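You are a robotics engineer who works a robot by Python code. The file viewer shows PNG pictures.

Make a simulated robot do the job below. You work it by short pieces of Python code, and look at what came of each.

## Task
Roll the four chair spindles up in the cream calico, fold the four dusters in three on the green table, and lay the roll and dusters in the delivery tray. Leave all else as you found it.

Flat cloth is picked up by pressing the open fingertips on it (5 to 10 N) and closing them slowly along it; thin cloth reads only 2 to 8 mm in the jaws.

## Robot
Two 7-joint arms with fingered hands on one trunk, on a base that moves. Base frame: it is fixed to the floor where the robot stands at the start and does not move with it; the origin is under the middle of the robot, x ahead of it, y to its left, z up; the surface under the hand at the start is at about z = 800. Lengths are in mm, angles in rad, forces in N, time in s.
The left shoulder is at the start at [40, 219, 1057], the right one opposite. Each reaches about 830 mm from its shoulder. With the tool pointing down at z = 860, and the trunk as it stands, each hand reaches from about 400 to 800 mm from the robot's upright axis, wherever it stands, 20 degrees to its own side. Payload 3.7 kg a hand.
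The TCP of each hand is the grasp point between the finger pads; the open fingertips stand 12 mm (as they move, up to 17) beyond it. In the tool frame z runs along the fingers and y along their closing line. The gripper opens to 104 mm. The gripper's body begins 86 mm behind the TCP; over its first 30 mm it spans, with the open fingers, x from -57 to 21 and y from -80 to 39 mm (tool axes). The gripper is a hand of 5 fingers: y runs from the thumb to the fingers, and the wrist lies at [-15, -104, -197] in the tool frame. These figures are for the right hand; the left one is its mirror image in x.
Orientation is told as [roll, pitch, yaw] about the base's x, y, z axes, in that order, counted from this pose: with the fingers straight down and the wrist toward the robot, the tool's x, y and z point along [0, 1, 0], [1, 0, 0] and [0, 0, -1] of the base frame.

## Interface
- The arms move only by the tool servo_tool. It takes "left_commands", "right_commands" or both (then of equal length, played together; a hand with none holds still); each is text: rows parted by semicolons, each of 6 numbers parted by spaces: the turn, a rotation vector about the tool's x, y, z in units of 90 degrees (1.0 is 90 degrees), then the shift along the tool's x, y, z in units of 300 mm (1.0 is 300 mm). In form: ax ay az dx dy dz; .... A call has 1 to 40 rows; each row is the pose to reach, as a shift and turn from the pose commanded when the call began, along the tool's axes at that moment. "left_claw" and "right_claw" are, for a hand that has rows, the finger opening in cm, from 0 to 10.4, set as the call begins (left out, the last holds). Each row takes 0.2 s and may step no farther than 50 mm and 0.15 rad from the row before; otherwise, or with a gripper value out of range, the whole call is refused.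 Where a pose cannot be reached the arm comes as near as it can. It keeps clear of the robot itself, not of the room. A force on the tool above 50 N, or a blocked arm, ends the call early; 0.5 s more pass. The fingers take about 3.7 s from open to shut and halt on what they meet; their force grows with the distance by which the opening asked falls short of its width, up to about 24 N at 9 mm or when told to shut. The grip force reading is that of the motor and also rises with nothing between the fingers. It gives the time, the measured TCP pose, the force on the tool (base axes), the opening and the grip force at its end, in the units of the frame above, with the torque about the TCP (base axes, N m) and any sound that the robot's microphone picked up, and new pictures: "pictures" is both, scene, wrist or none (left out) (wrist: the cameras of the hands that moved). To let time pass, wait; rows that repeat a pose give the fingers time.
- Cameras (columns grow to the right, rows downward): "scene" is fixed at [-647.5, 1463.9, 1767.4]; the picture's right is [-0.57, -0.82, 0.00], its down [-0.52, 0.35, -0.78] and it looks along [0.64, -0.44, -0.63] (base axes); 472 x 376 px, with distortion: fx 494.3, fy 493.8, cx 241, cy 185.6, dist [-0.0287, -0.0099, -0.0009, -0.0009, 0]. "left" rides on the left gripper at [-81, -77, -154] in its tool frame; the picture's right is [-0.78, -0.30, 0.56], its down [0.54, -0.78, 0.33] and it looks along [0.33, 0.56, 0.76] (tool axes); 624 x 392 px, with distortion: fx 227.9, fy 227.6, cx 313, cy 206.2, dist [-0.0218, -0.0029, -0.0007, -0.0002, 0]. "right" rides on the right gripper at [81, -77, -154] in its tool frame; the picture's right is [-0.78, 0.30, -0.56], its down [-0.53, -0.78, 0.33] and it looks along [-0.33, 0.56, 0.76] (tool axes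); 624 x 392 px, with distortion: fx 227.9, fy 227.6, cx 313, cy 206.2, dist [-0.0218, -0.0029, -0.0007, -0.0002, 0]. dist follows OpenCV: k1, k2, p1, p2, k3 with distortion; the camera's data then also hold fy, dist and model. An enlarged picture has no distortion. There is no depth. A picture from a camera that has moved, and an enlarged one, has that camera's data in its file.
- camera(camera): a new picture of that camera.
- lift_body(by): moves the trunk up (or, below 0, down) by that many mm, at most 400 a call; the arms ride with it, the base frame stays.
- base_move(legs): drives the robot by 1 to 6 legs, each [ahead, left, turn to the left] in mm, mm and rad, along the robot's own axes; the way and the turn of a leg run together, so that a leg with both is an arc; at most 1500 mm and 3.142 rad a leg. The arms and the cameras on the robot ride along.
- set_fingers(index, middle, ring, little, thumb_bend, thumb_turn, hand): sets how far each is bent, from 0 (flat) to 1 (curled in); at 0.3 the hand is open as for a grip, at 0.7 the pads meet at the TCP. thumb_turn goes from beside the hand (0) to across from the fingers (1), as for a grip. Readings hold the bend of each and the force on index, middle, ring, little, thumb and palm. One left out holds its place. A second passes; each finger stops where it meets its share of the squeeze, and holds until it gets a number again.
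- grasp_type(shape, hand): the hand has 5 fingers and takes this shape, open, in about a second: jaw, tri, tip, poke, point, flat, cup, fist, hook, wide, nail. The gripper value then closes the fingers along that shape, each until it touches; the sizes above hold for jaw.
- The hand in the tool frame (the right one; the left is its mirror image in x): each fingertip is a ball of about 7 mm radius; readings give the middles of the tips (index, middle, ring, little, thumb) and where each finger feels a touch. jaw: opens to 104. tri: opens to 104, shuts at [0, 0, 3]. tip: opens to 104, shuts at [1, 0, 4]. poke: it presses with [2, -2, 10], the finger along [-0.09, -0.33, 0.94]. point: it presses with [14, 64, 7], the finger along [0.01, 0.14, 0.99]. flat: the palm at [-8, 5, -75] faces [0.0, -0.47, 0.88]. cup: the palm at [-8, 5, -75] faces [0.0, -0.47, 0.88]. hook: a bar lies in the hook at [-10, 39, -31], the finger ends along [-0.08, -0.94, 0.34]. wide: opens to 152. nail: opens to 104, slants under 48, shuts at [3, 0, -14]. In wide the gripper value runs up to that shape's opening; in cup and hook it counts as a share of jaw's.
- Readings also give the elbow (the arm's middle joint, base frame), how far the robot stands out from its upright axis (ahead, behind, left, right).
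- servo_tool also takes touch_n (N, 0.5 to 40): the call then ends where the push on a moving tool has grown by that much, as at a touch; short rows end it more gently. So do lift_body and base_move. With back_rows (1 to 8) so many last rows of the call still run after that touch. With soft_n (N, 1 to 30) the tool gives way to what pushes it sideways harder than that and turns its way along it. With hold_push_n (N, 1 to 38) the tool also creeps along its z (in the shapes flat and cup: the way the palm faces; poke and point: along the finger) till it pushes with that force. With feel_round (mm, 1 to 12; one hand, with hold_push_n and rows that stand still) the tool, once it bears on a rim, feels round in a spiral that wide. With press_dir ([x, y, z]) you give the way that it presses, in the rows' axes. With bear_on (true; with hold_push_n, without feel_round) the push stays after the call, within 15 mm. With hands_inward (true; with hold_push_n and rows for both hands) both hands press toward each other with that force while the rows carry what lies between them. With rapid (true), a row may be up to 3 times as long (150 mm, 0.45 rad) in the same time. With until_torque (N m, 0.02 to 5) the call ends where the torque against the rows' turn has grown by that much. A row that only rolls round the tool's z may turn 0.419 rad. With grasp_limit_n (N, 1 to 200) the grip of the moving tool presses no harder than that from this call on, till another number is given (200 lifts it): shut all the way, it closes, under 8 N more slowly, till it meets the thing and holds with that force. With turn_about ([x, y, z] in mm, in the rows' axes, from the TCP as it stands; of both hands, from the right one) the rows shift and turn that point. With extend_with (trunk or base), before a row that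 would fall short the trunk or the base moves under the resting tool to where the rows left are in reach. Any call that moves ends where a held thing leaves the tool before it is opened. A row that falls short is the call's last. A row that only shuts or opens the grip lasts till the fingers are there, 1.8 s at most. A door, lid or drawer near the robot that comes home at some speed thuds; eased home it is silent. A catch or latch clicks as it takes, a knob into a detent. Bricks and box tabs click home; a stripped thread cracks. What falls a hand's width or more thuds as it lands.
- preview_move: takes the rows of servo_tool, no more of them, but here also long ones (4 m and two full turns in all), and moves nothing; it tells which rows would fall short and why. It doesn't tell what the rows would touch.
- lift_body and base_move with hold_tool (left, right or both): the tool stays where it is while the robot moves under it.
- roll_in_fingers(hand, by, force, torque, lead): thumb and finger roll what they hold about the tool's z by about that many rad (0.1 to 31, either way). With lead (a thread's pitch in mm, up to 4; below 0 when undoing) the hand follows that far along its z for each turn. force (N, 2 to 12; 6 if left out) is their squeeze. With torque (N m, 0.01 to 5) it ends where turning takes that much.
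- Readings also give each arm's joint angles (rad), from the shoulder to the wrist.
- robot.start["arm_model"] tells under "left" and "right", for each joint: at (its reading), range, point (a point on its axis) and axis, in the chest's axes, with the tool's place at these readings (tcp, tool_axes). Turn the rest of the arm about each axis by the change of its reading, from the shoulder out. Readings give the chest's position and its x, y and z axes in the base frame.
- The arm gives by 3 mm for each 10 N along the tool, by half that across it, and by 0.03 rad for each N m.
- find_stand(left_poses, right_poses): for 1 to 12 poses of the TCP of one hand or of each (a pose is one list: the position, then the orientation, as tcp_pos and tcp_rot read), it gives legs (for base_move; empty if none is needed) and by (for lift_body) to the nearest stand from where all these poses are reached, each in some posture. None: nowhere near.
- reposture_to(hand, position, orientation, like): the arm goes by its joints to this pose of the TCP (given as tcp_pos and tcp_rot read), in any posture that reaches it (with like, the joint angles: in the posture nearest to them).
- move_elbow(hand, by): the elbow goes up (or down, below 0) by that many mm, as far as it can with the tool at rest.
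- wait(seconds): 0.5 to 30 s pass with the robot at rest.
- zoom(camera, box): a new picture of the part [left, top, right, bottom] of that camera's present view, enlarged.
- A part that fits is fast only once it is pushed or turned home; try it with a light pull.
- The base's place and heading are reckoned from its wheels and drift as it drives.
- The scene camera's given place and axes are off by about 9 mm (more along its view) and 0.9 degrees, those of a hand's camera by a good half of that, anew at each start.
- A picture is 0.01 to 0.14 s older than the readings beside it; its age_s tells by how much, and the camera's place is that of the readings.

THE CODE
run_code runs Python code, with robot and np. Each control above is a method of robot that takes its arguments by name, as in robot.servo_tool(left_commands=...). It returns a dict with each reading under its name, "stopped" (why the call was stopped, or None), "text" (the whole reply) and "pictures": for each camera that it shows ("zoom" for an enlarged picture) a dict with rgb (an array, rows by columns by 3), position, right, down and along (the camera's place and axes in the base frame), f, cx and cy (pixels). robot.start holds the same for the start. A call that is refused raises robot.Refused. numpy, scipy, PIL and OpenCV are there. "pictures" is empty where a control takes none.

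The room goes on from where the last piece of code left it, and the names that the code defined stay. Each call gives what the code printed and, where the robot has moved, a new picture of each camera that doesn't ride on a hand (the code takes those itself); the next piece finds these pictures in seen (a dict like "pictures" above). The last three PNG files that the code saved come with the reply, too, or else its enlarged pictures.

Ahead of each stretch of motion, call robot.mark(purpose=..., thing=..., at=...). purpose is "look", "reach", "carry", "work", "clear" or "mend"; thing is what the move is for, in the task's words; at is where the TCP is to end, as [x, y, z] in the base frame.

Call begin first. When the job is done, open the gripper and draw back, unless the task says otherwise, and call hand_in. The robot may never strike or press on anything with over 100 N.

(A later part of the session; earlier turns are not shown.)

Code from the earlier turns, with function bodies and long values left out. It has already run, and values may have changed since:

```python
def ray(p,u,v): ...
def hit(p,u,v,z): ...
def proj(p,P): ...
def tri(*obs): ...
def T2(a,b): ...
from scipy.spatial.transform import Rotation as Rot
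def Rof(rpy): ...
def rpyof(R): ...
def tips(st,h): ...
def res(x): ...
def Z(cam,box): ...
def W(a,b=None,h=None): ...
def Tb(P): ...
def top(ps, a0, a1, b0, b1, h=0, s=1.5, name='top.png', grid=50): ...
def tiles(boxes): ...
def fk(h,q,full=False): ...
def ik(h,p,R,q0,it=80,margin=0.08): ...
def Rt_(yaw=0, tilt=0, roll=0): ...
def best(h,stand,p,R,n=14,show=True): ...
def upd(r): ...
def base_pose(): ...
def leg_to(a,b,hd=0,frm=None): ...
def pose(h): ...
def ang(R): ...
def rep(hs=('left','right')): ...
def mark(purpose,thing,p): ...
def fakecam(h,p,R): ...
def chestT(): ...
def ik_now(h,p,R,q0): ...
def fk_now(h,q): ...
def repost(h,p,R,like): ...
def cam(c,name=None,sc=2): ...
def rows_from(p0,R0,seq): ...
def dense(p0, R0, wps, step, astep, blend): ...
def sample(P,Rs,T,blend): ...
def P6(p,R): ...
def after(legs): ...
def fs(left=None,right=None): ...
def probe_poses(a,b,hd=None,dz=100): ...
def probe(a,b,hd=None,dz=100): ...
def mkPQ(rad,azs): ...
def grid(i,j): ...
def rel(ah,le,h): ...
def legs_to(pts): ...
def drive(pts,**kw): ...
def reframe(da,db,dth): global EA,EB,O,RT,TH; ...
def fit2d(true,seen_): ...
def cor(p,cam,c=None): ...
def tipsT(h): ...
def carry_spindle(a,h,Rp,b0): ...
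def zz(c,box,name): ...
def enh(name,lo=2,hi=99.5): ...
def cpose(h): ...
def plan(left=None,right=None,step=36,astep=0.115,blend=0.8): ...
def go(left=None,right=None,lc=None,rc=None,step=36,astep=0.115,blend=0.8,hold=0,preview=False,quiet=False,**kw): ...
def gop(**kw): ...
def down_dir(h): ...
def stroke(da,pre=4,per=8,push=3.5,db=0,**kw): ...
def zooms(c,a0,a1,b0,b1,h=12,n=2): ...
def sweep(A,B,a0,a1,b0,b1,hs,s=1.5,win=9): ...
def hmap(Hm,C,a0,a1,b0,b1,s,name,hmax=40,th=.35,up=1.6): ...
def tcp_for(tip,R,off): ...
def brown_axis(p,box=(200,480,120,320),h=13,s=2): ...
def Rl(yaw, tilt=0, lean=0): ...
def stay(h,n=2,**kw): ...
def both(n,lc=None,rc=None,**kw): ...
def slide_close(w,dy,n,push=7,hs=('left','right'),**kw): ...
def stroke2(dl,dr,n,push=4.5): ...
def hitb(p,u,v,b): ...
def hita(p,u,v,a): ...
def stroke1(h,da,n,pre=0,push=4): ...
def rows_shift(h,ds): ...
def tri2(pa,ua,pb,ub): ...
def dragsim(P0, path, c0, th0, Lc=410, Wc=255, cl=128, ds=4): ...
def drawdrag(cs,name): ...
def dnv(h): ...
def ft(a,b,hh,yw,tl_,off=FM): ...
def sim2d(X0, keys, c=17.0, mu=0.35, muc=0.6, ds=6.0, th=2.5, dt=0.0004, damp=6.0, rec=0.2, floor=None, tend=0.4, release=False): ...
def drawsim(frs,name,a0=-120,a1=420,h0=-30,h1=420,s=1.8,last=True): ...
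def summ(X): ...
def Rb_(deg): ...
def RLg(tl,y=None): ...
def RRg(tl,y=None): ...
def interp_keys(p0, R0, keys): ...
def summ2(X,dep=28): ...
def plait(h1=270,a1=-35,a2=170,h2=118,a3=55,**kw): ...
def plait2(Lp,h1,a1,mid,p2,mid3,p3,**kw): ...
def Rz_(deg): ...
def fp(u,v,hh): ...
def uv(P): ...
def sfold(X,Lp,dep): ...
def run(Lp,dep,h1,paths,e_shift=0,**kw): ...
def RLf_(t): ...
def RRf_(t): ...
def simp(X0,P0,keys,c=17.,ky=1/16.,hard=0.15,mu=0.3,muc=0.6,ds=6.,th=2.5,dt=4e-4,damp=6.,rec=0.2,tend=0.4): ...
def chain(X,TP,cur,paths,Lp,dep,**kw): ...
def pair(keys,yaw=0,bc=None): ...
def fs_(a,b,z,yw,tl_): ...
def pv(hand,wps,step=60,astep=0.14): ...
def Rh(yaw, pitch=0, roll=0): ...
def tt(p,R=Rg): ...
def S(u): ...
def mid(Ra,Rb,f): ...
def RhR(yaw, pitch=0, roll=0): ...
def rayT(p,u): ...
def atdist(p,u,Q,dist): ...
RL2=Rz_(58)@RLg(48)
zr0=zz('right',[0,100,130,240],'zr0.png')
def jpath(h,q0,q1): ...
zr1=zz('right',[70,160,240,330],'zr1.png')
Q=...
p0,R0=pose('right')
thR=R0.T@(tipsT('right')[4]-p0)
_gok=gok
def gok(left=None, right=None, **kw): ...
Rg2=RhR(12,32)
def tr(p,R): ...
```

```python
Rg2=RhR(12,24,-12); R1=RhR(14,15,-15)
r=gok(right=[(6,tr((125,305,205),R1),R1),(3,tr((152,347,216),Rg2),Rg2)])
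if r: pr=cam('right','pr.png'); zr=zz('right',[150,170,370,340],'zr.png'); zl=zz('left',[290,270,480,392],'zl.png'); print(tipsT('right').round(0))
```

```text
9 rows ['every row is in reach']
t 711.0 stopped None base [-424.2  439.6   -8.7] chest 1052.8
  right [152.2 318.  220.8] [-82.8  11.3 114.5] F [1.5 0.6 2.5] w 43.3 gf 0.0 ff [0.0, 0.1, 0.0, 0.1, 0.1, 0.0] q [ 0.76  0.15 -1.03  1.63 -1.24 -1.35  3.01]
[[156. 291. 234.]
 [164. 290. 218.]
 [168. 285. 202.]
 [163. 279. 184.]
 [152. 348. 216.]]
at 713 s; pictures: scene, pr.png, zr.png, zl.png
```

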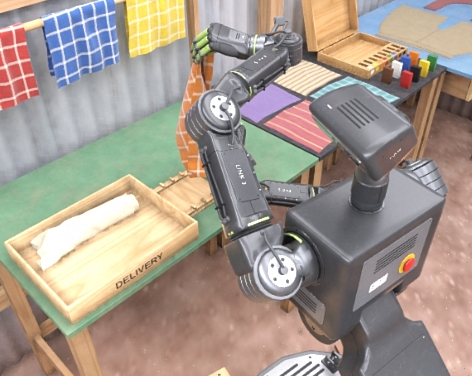

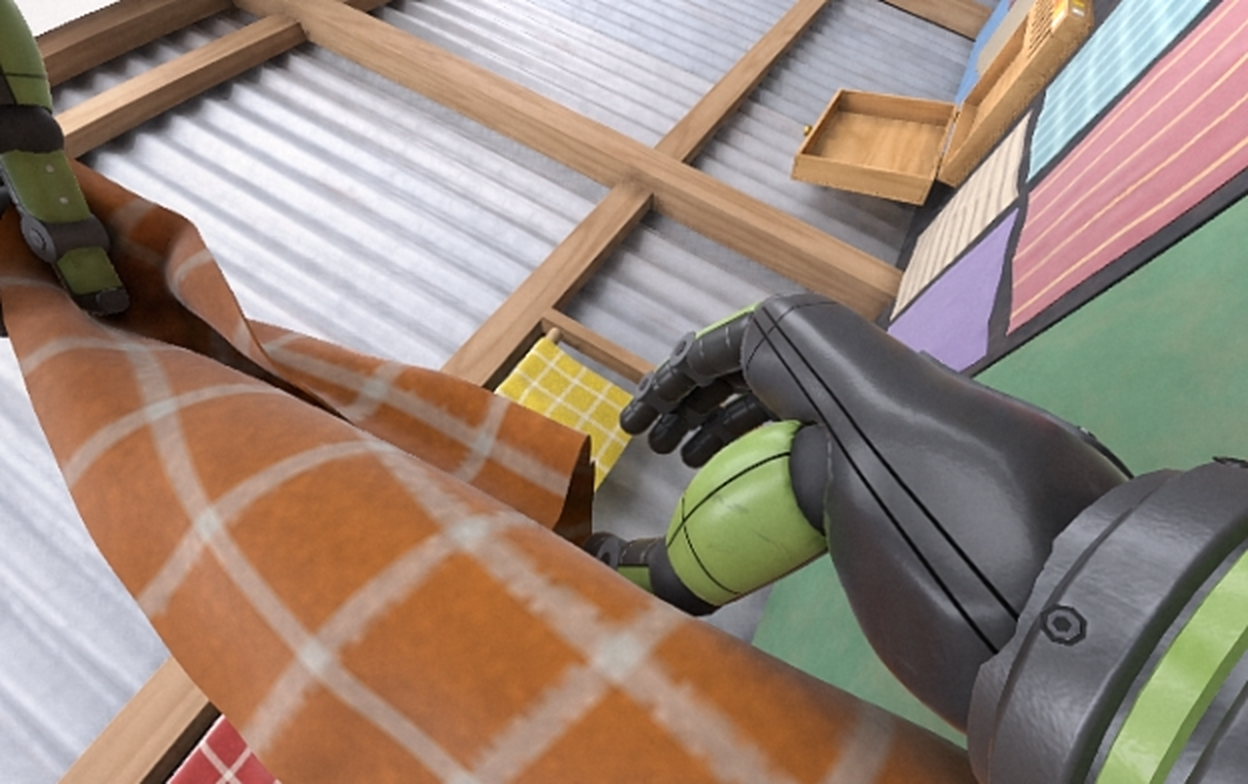

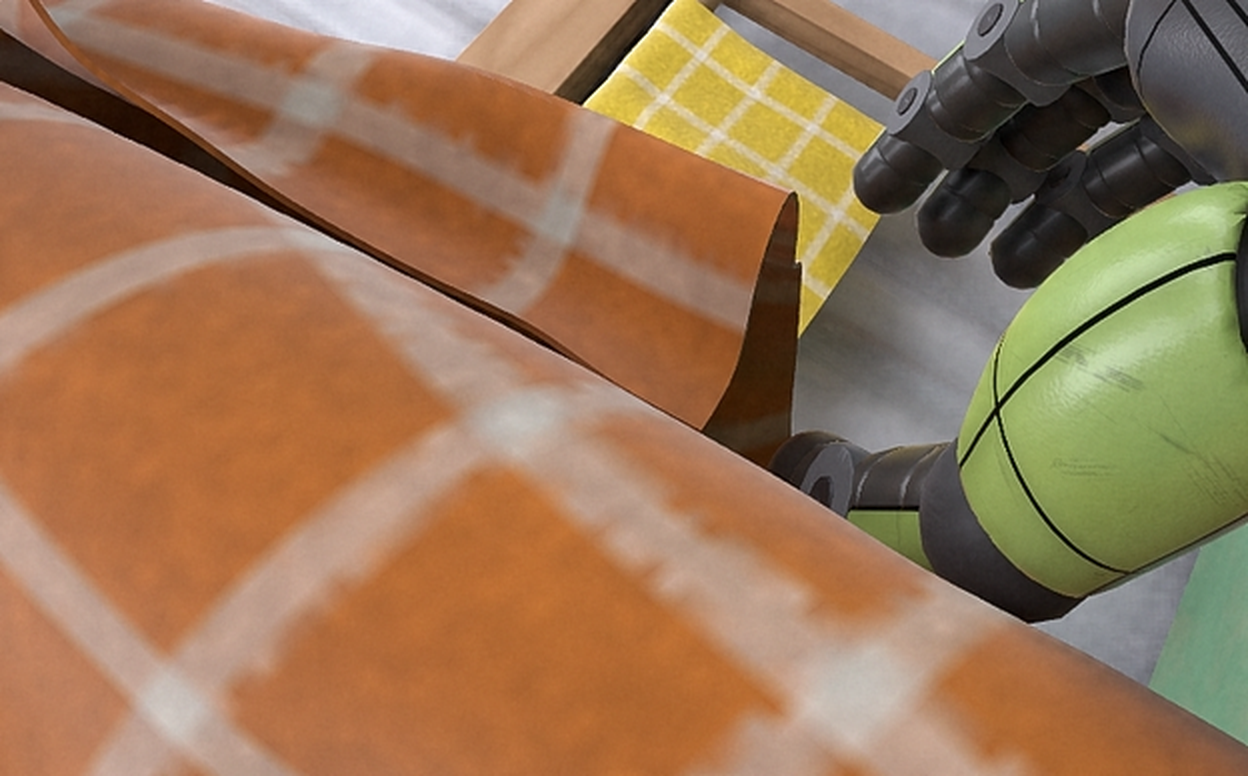

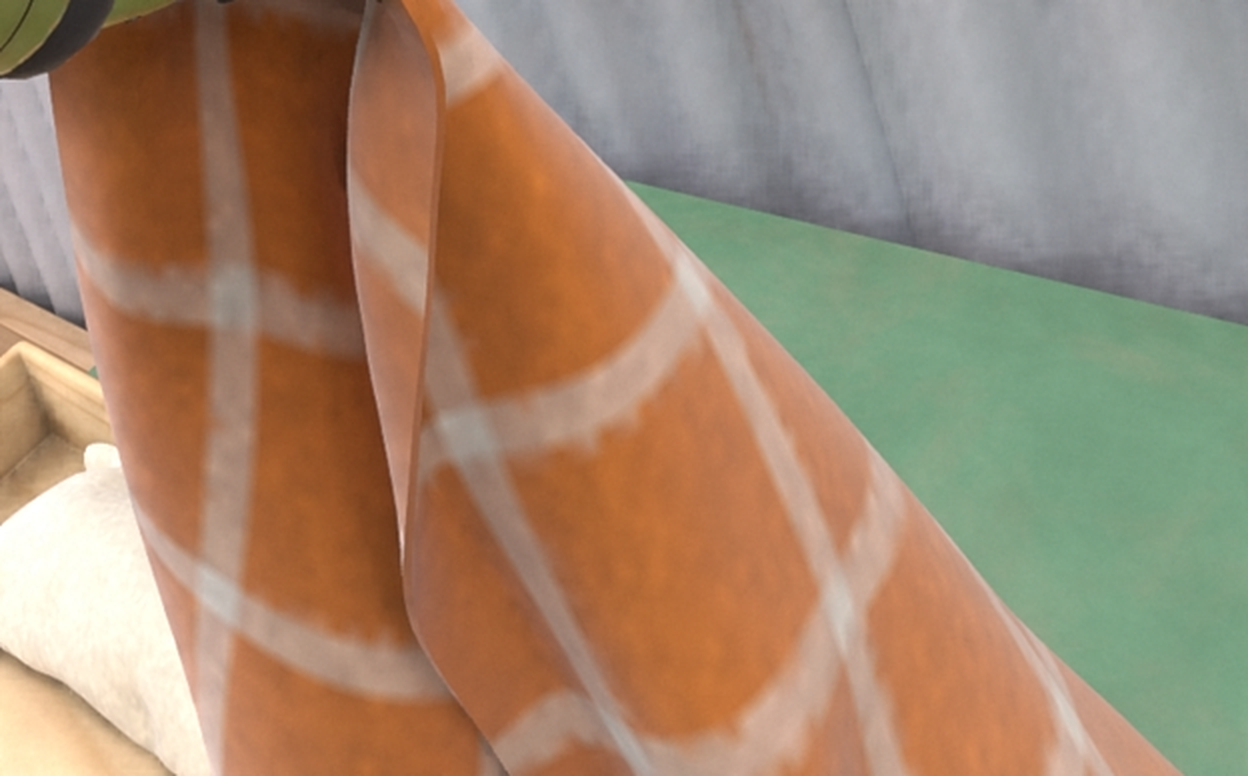

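```python
print('s3c1',tri2(zl,(465,435),pr,(285,348)))
print('s2c1',tri2(zl,(640,775),zr,(312,100)))
A=tri2(zl,(640,775),zr,(312,100))[0]
for k,u in {'s2c1':(312,100),'s1c1':(557,220),'e_c1':(748,312),'corner':(705,430),'ridge':(795,195),'s1hem':(505,310),'s1ridge':(597,115),'far':(802,265)}.items():
    print(k,[hita(zr,u[0]/2,u[1]/2,a).round(0) for a in (125,135,145,155)])
print(Tb(zr['position']))
```

```text
s3c1 (array([138., 351., 367.]), 11.2)
s2c1 (array([136., 342., 323.]), 5.0)
s2c1 [array([125., 343., 314.]), array([135., 340., 320.]), array([145., 338., 327.]), array([155., 336., 333.])]
s1c1 [array([125., 339., 270.]), array([135., 336., 274.]), array([145., 334., 278.]), array([155., 331., 281.])]
e_c1 [array([125., 336., 238.]), array([135., 333., 239.]), array([145., 330., 241.]), array([155., 327., 242.])]
corner [array([125., 354., 234.]), array([135., 352., 235.]), array([145., 350., 236.]), array([155., 349., 237.])]
ridge [array([125., 315., 242.]), array([135., 311., 244.]), array([145., 307., 246.]), array([155., 303., 247.])]
s1hem [array([125., 354., 268.]), array([135., 353., 271.]), array([145., 351., 275.]), array([155., 350., 278.])]
s1ridge [array([125., 321., 276.]), array([135., 317., 280.]), array([145., 313., 284.]), array([155., 310., 288.])]
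far [array([125., 325., 235.]), array([135., 321., 236.]), array([145., 318., 237.]), array([155., 315., 239.])]
[-23.61303817 376.69927976 215.34373463]
at 713 s; pictures: none, as the robot has not moved
```

```python
r=gok(right=[(1,tr((152,353,232),Rg2),Rg2),(2,tr((150,352,272),Rg2),Rg2)])
if r: pr=cam('right','pr.png'); zr=zz('right',[190,170,390,330],'zr.png'); zl=zz('left',[290,270,480,392],'zl.png'); print(tipsT('right').round(0))
```

```text
3 rows ['every row is in reach']
t 715.1 stopped None base [-424.2  439.6   -8.7] chest 1051.9
  right [150.  322.6 276.6] [-82.8  11.3 114.4] F [2.  0.9 2.3] w 43.3 gf 0.1 ff [0.0, 0.0, 0.0, 0.1, 0.1, 0.0] q [ 0.83  0.12 -0.98  1.7  -1.15 -1.34  2.85]
[[154. 296. 289.]
 [162. 294. 274.]
 [166. 289. 258.]
 [161. 284. 240.]
 [149. 352. 271.]]
at 717 s; pictures: scene, pr.png, zr.png, zl.png
```

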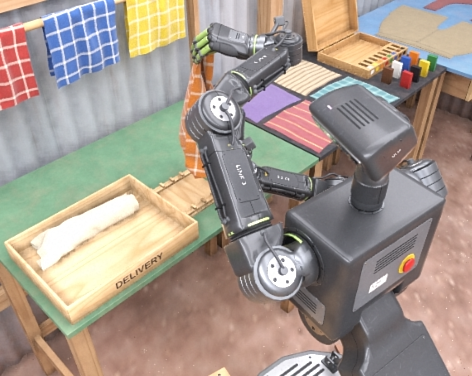

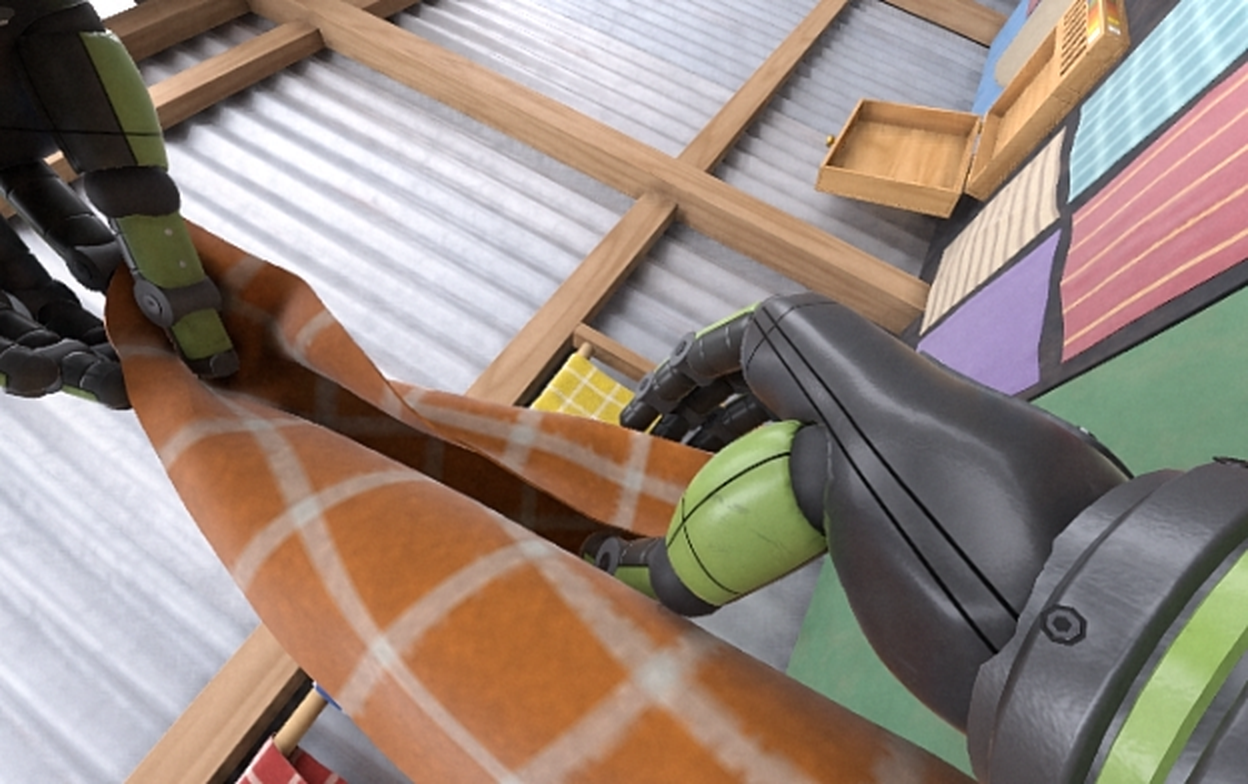

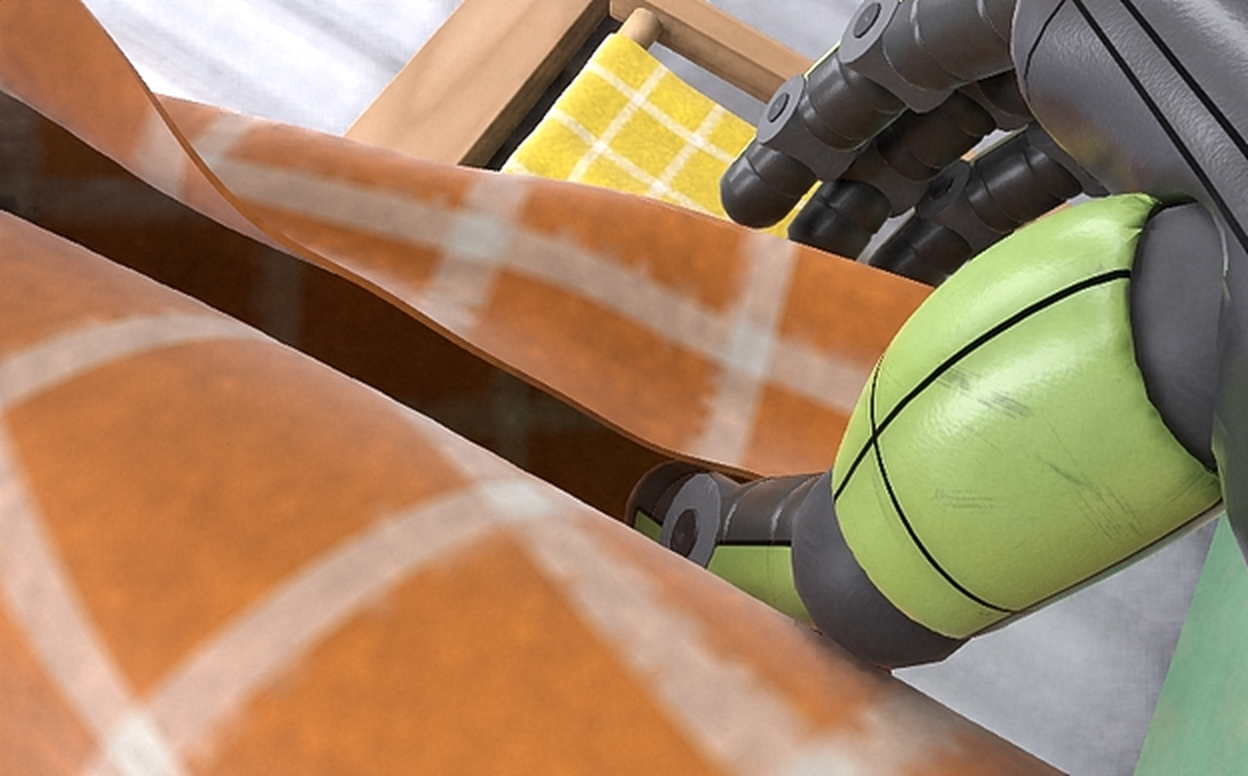

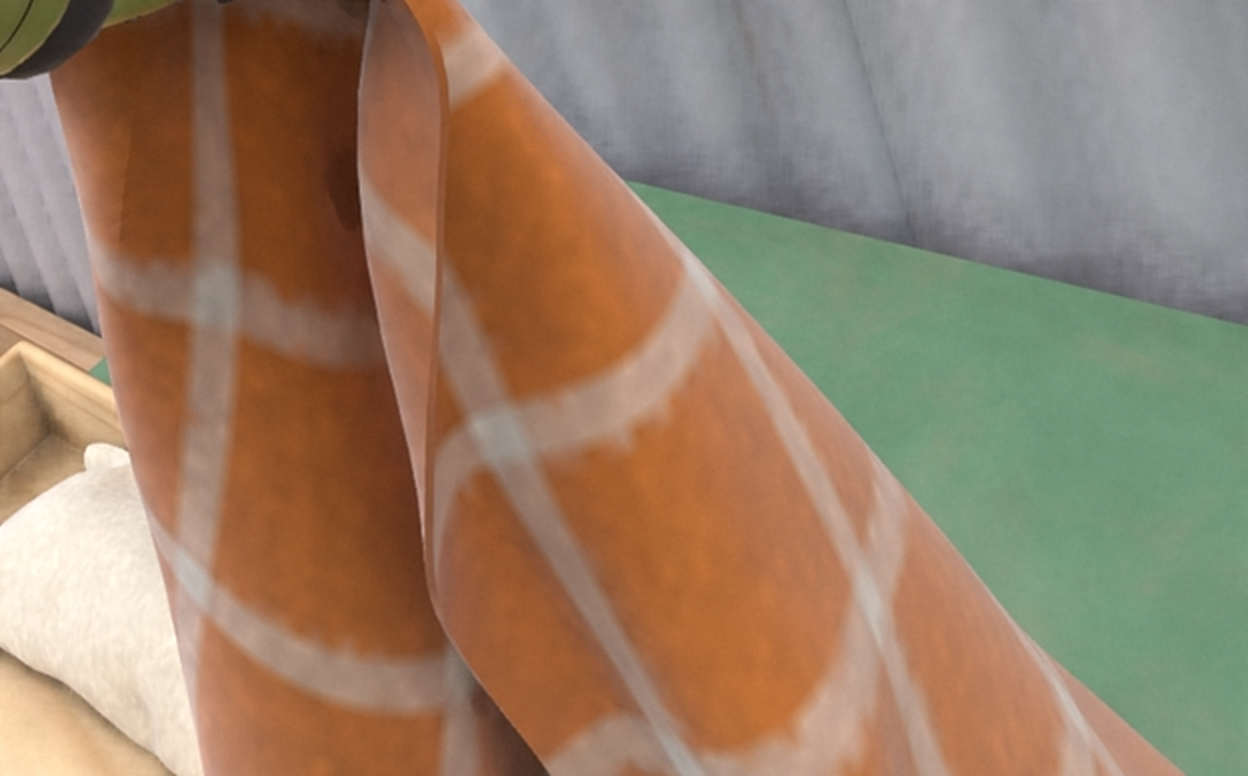

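```python
Rg3=RhR(8,24,-12)
r=gok(right=[(3,(139,320,275),Rg3),(7,(139,320,275),Rg3)],rc=0,grasp_limit_n=12)
if r: pr=cam('right','pr.png'); zr=zz('right',[190,170,390,330],'zr.png'); print(tipsT('right').round(0))
```

```text
10 rows ['every row is in reach']
t 719.5 stopped None base [-424.2  439.6   -8.7] chest 1052.0
  right [138.5 320.9 274.5] [-86.5  11.2 114.2] F [1.9 0.9 2.5] w 0.0 gf 12.2 ff [0.0, 0.1, 0.1, 0.0, 0.0, 0.1] q [ 0.82  0.09 -0.99  1.72 -1.2  -1.41  2.81]
[[140. 320. 283.]
 [148. 319. 267.]
 [151. 317. 250.]
 [146. 312. 232.]
 [140. 330. 274.]]
at 720 s; pictures: scene, pr.png, zr.png
```

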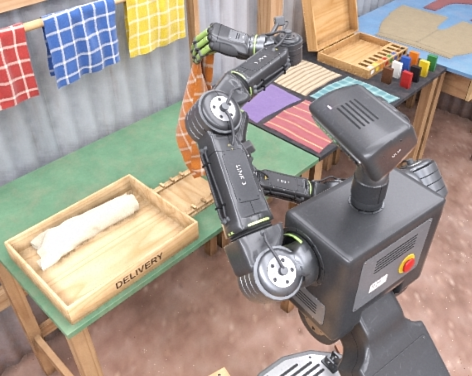

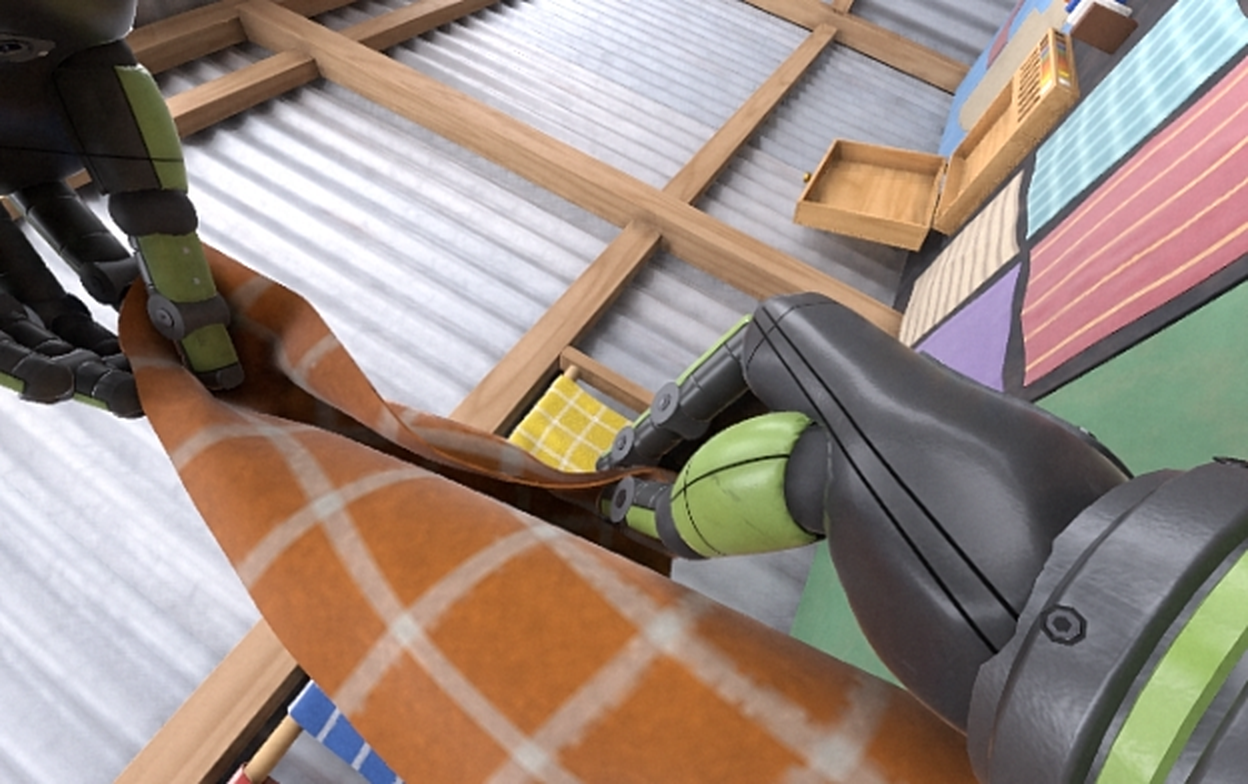

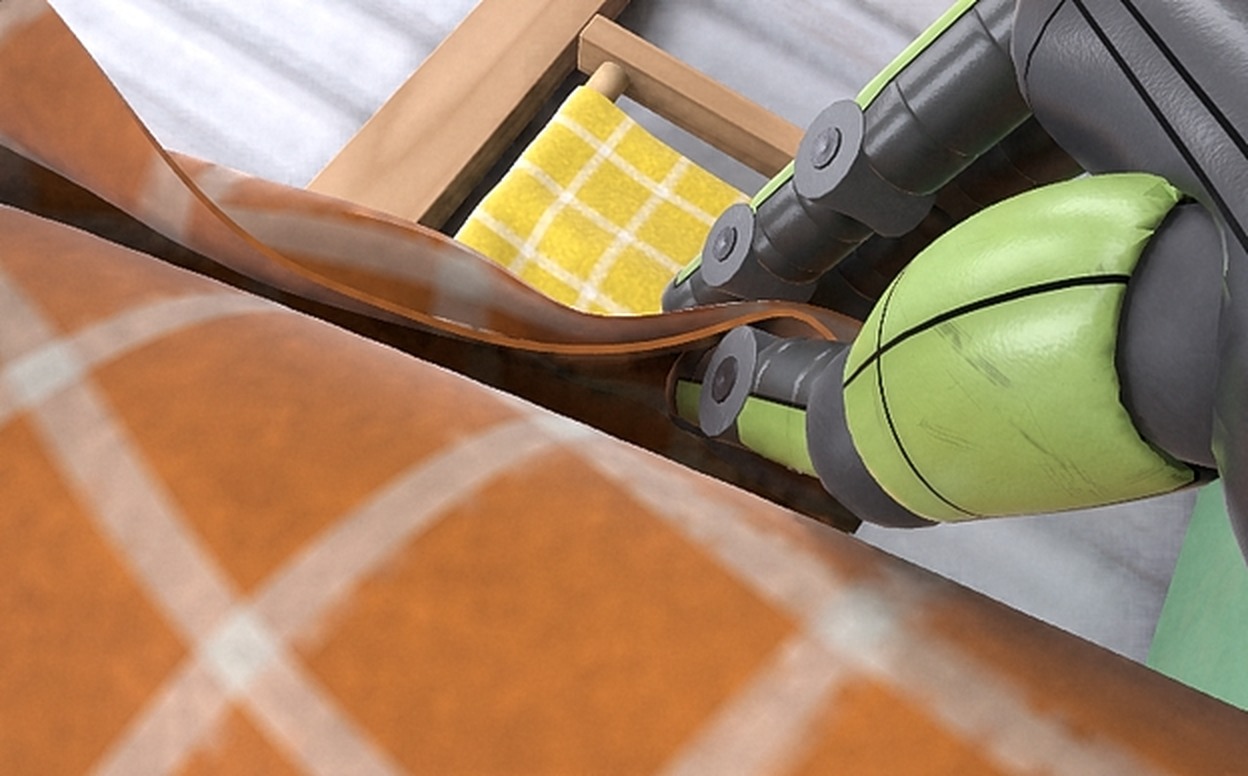

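```python
mark('carry','orange duster',(152,84,386))
r=gok(left=[(6,(145,325,425),mid(RL2,RLg(48),.55)),(6,(152,252,376),RLg(48))],right=[(6,(145,195,330),mid(Rg3,RRg(48),.5)),(6,(152,84,386),RRg(48))])
if r:
    pl=cam('left','pl.png'); pr=cam('right','pr.png'); zs=zz('scene',[170,30,330,180],'zs.png')
```

```text
12 rows ['every row is in reach']
t 723.3 stopped None base [-424.3  439.6   -8.7] chest 1052.4
  left [152.2 253.  376.2] [ -3.9  48.7 -27. ] F [ 0.1 -0.6  1.9] w 0.0 gf 11.3 ff [0.0, 0.0, 0.0, 0.0, 0.0, 0.1] q [ 2.    0.23 -1.6   1.61  0.47 -1.1   1.8 ]
  right [152.2  85.2 386.4] [ 1.2 47.8  7.1] F [-0.3 -0.6  1.2] w 0.0 gf 12.2 ff [0.1, 0.0, 0.1, 0.0, 0.0, 0.0] q [ 1.85  1.05 -1.34  1.66  1.1  -0.66  0.68]
at 725 s; pictures: scene, pl.png, pr.png, zs.png
```

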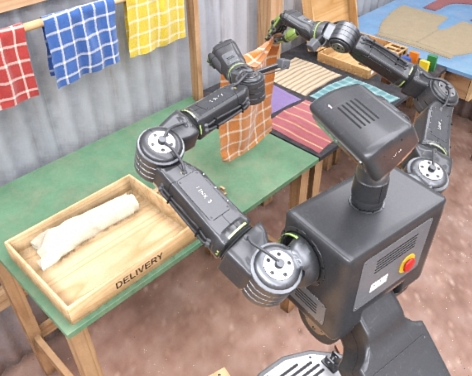

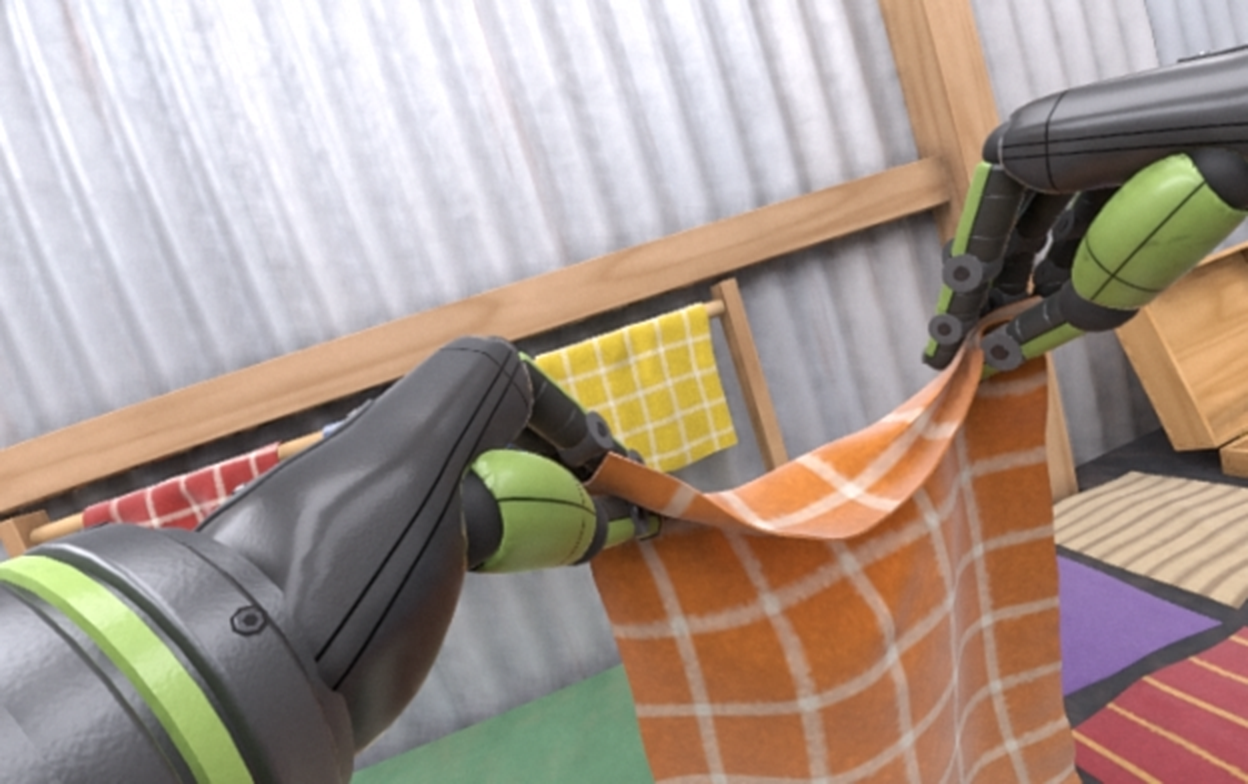

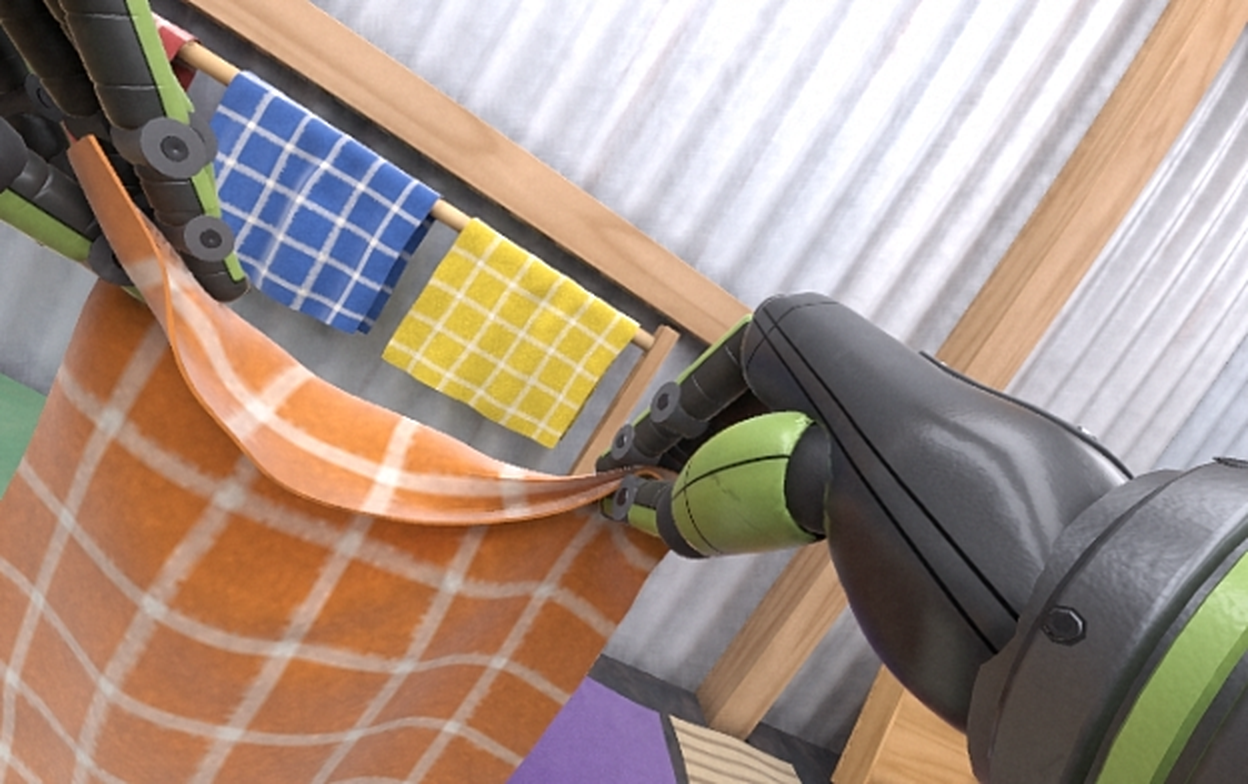

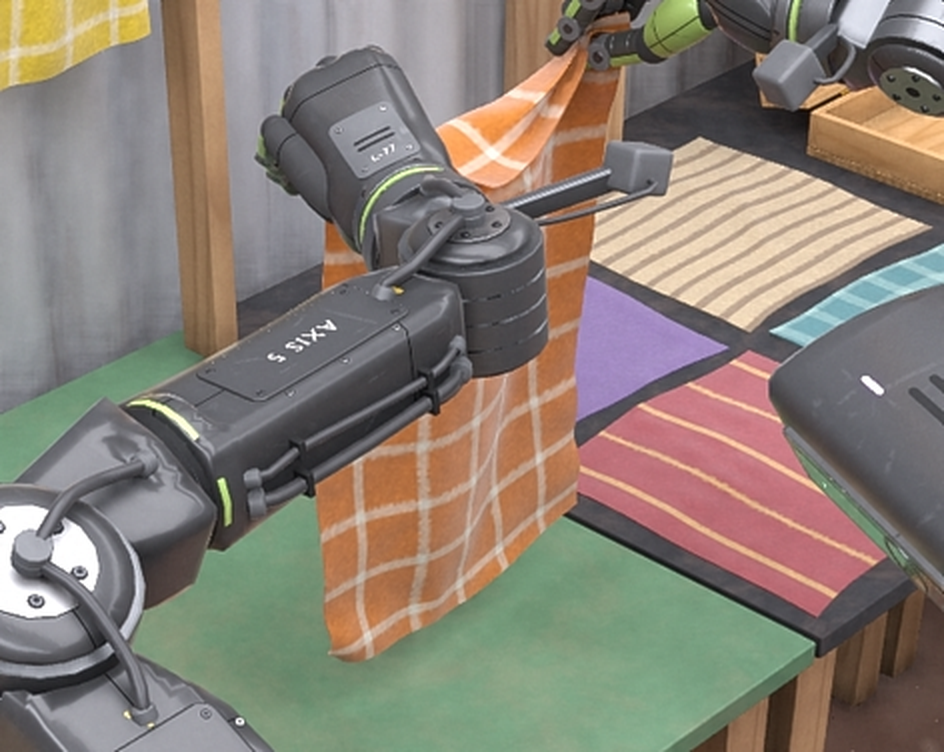

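```python
HW=89; DL=-5; DR=5; BC=166
mark('work','orange duster',(-15,166,240))
r=gok(**pair([(2,147,348,48),(3,92,326,44),(3,30,283,39),(2,-15,240,35)]))
if r:
    pl=cam('left','pl.png'); pr=cam('right','pr.png'); zs=zz('scene',[190,80,330,200],'zs.png')
```

```text
10 rows ['every row is in reach']
t 728.2 stopped None base [-424.2  439.6   -8.7] chest 1051.9
  left [-15.3 255.4 234.8] [ -3.2  35.5 -28.1] F [-0.2 -0.6  1. ] w 0.0 gf 11.7 ff [0.0, 0.0, 0.1, 0.1, 0.0, 0.1] q [ 1.89  0.14 -1.61  2.14  0.52 -1.63  2.16]
  right [-14.4  76.2 245.4] [ 1.2 34.8  7.4] F [-0.3 -0.6  1.1] w 0.0 gf 12.3 ff [0.0, 0.1, 0.0, 0.0, 0.0, 0.0] q [ 1.72  1.59 -1.36  2.26  1.17 -0.72  0.75]
at 729 s; pictures: scene, pl.png, pr.png, zs.png
```

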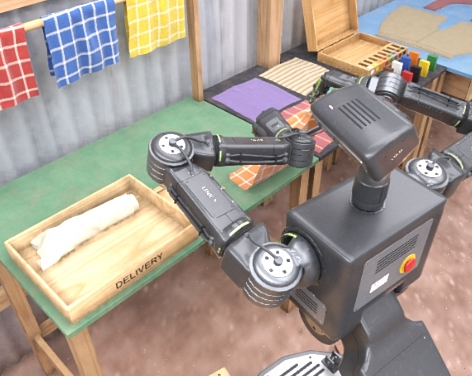

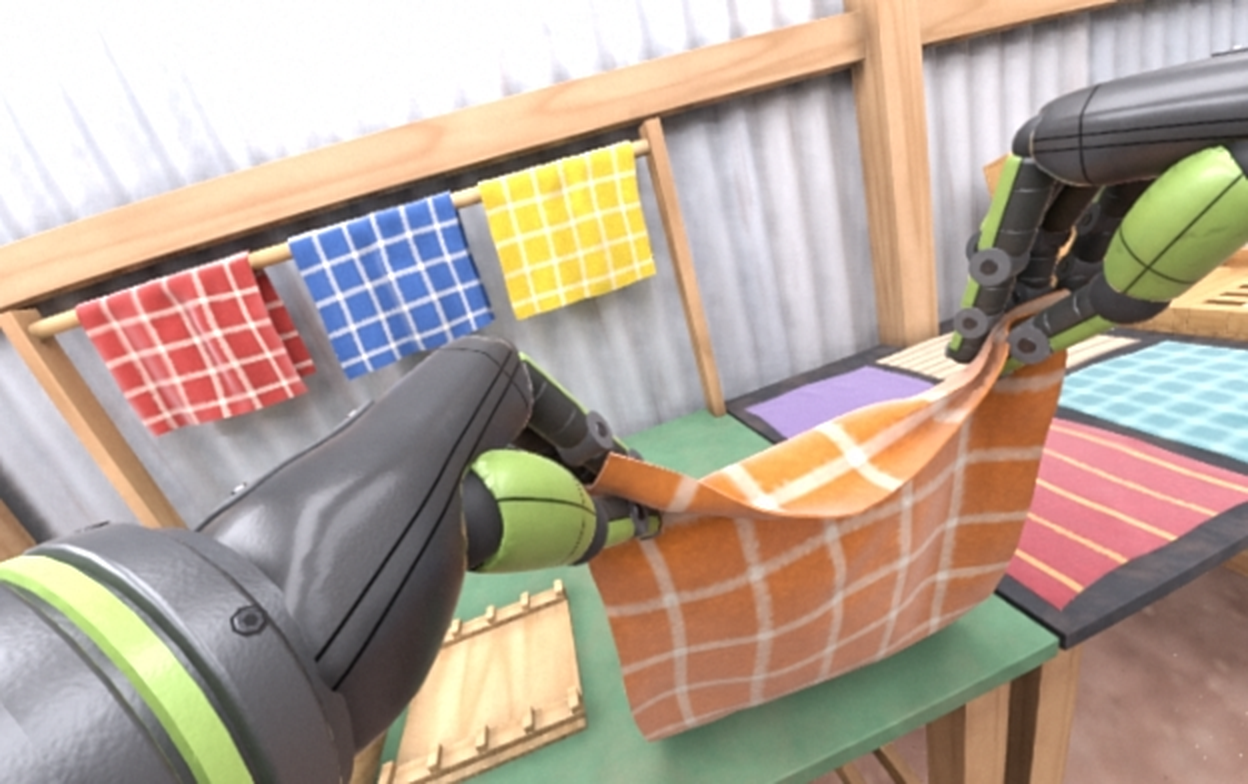

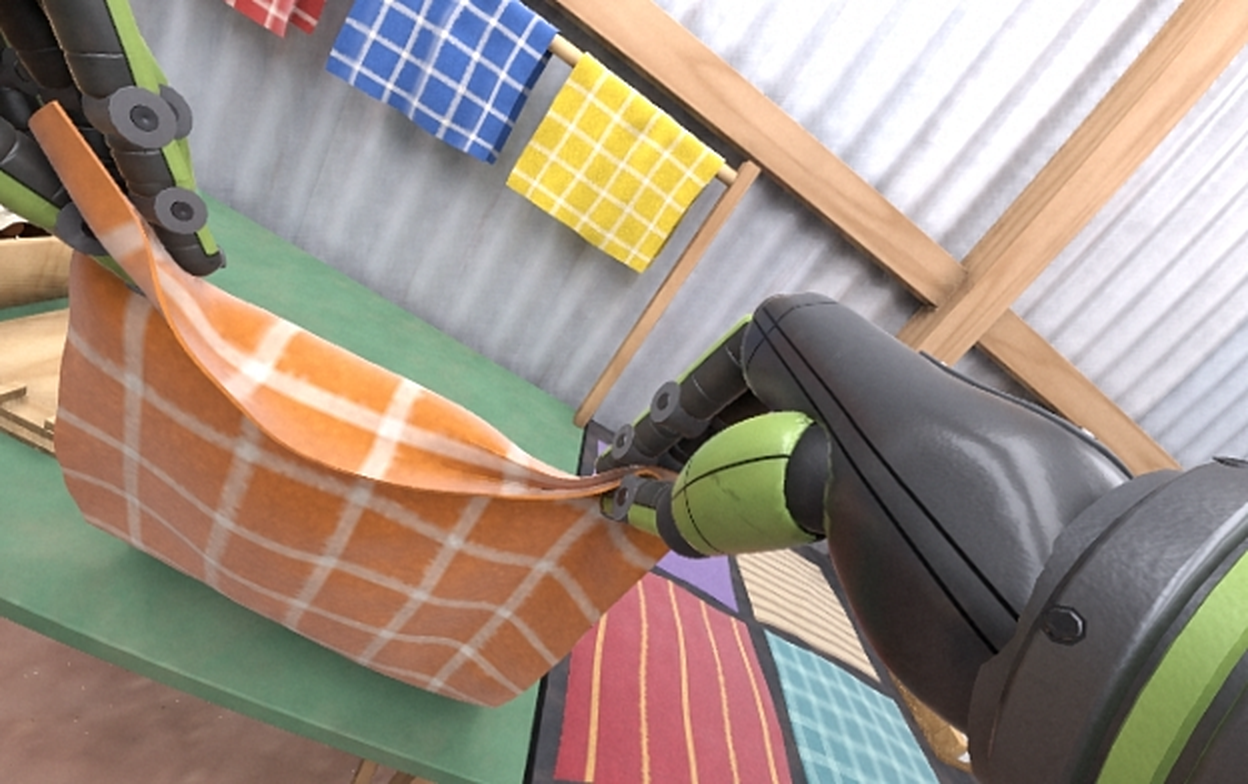

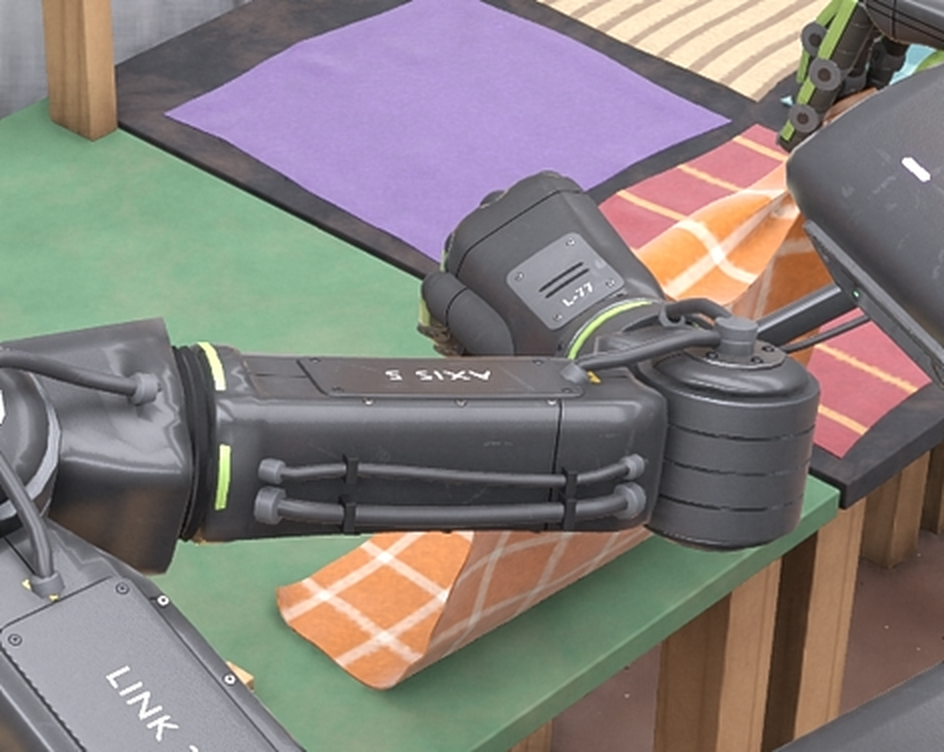

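```python
mark('work','orange duster',(171,166,82))
r=gok(**pair([(3,57,209,33),(7,171,82,35)]))
if r:
    pl=cam('left','pl.png'); pr=cam('right','pr.png'); zs=zz('scene',[190,110,310,210],'zs.png')
```

```text
10 rows ['every row is in reach']
t 731.2 stopped None base [-424.3  439.6   -8.7] chest 1053.3
  left [170.8 255.7  76.8] [ -2.9  35.6 -28.1] F [-0.4 -0.5  1.3] w 0.0 gf 12.0 ff [0.0, 0.0, 0.1, 0.0, 0.0, 0.0] q [ 1.55  0.21 -1.88  1.57  0.06 -1.04  2.21]
  right [170.9  77.7  86.7] [ 1.1 34.7  7.3] F [-0.1 -0.8  0.8] w 0.0 gf 12.3 ff [0.0, 0.0, 0.1, 0.0, 0.0, 0.0] q [ 1.34  1.06 -1.47  1.66  0.52 -0.38  1.1 ]
at 731 s; pictures: scene, pl.png, pr.png, zs.png
```

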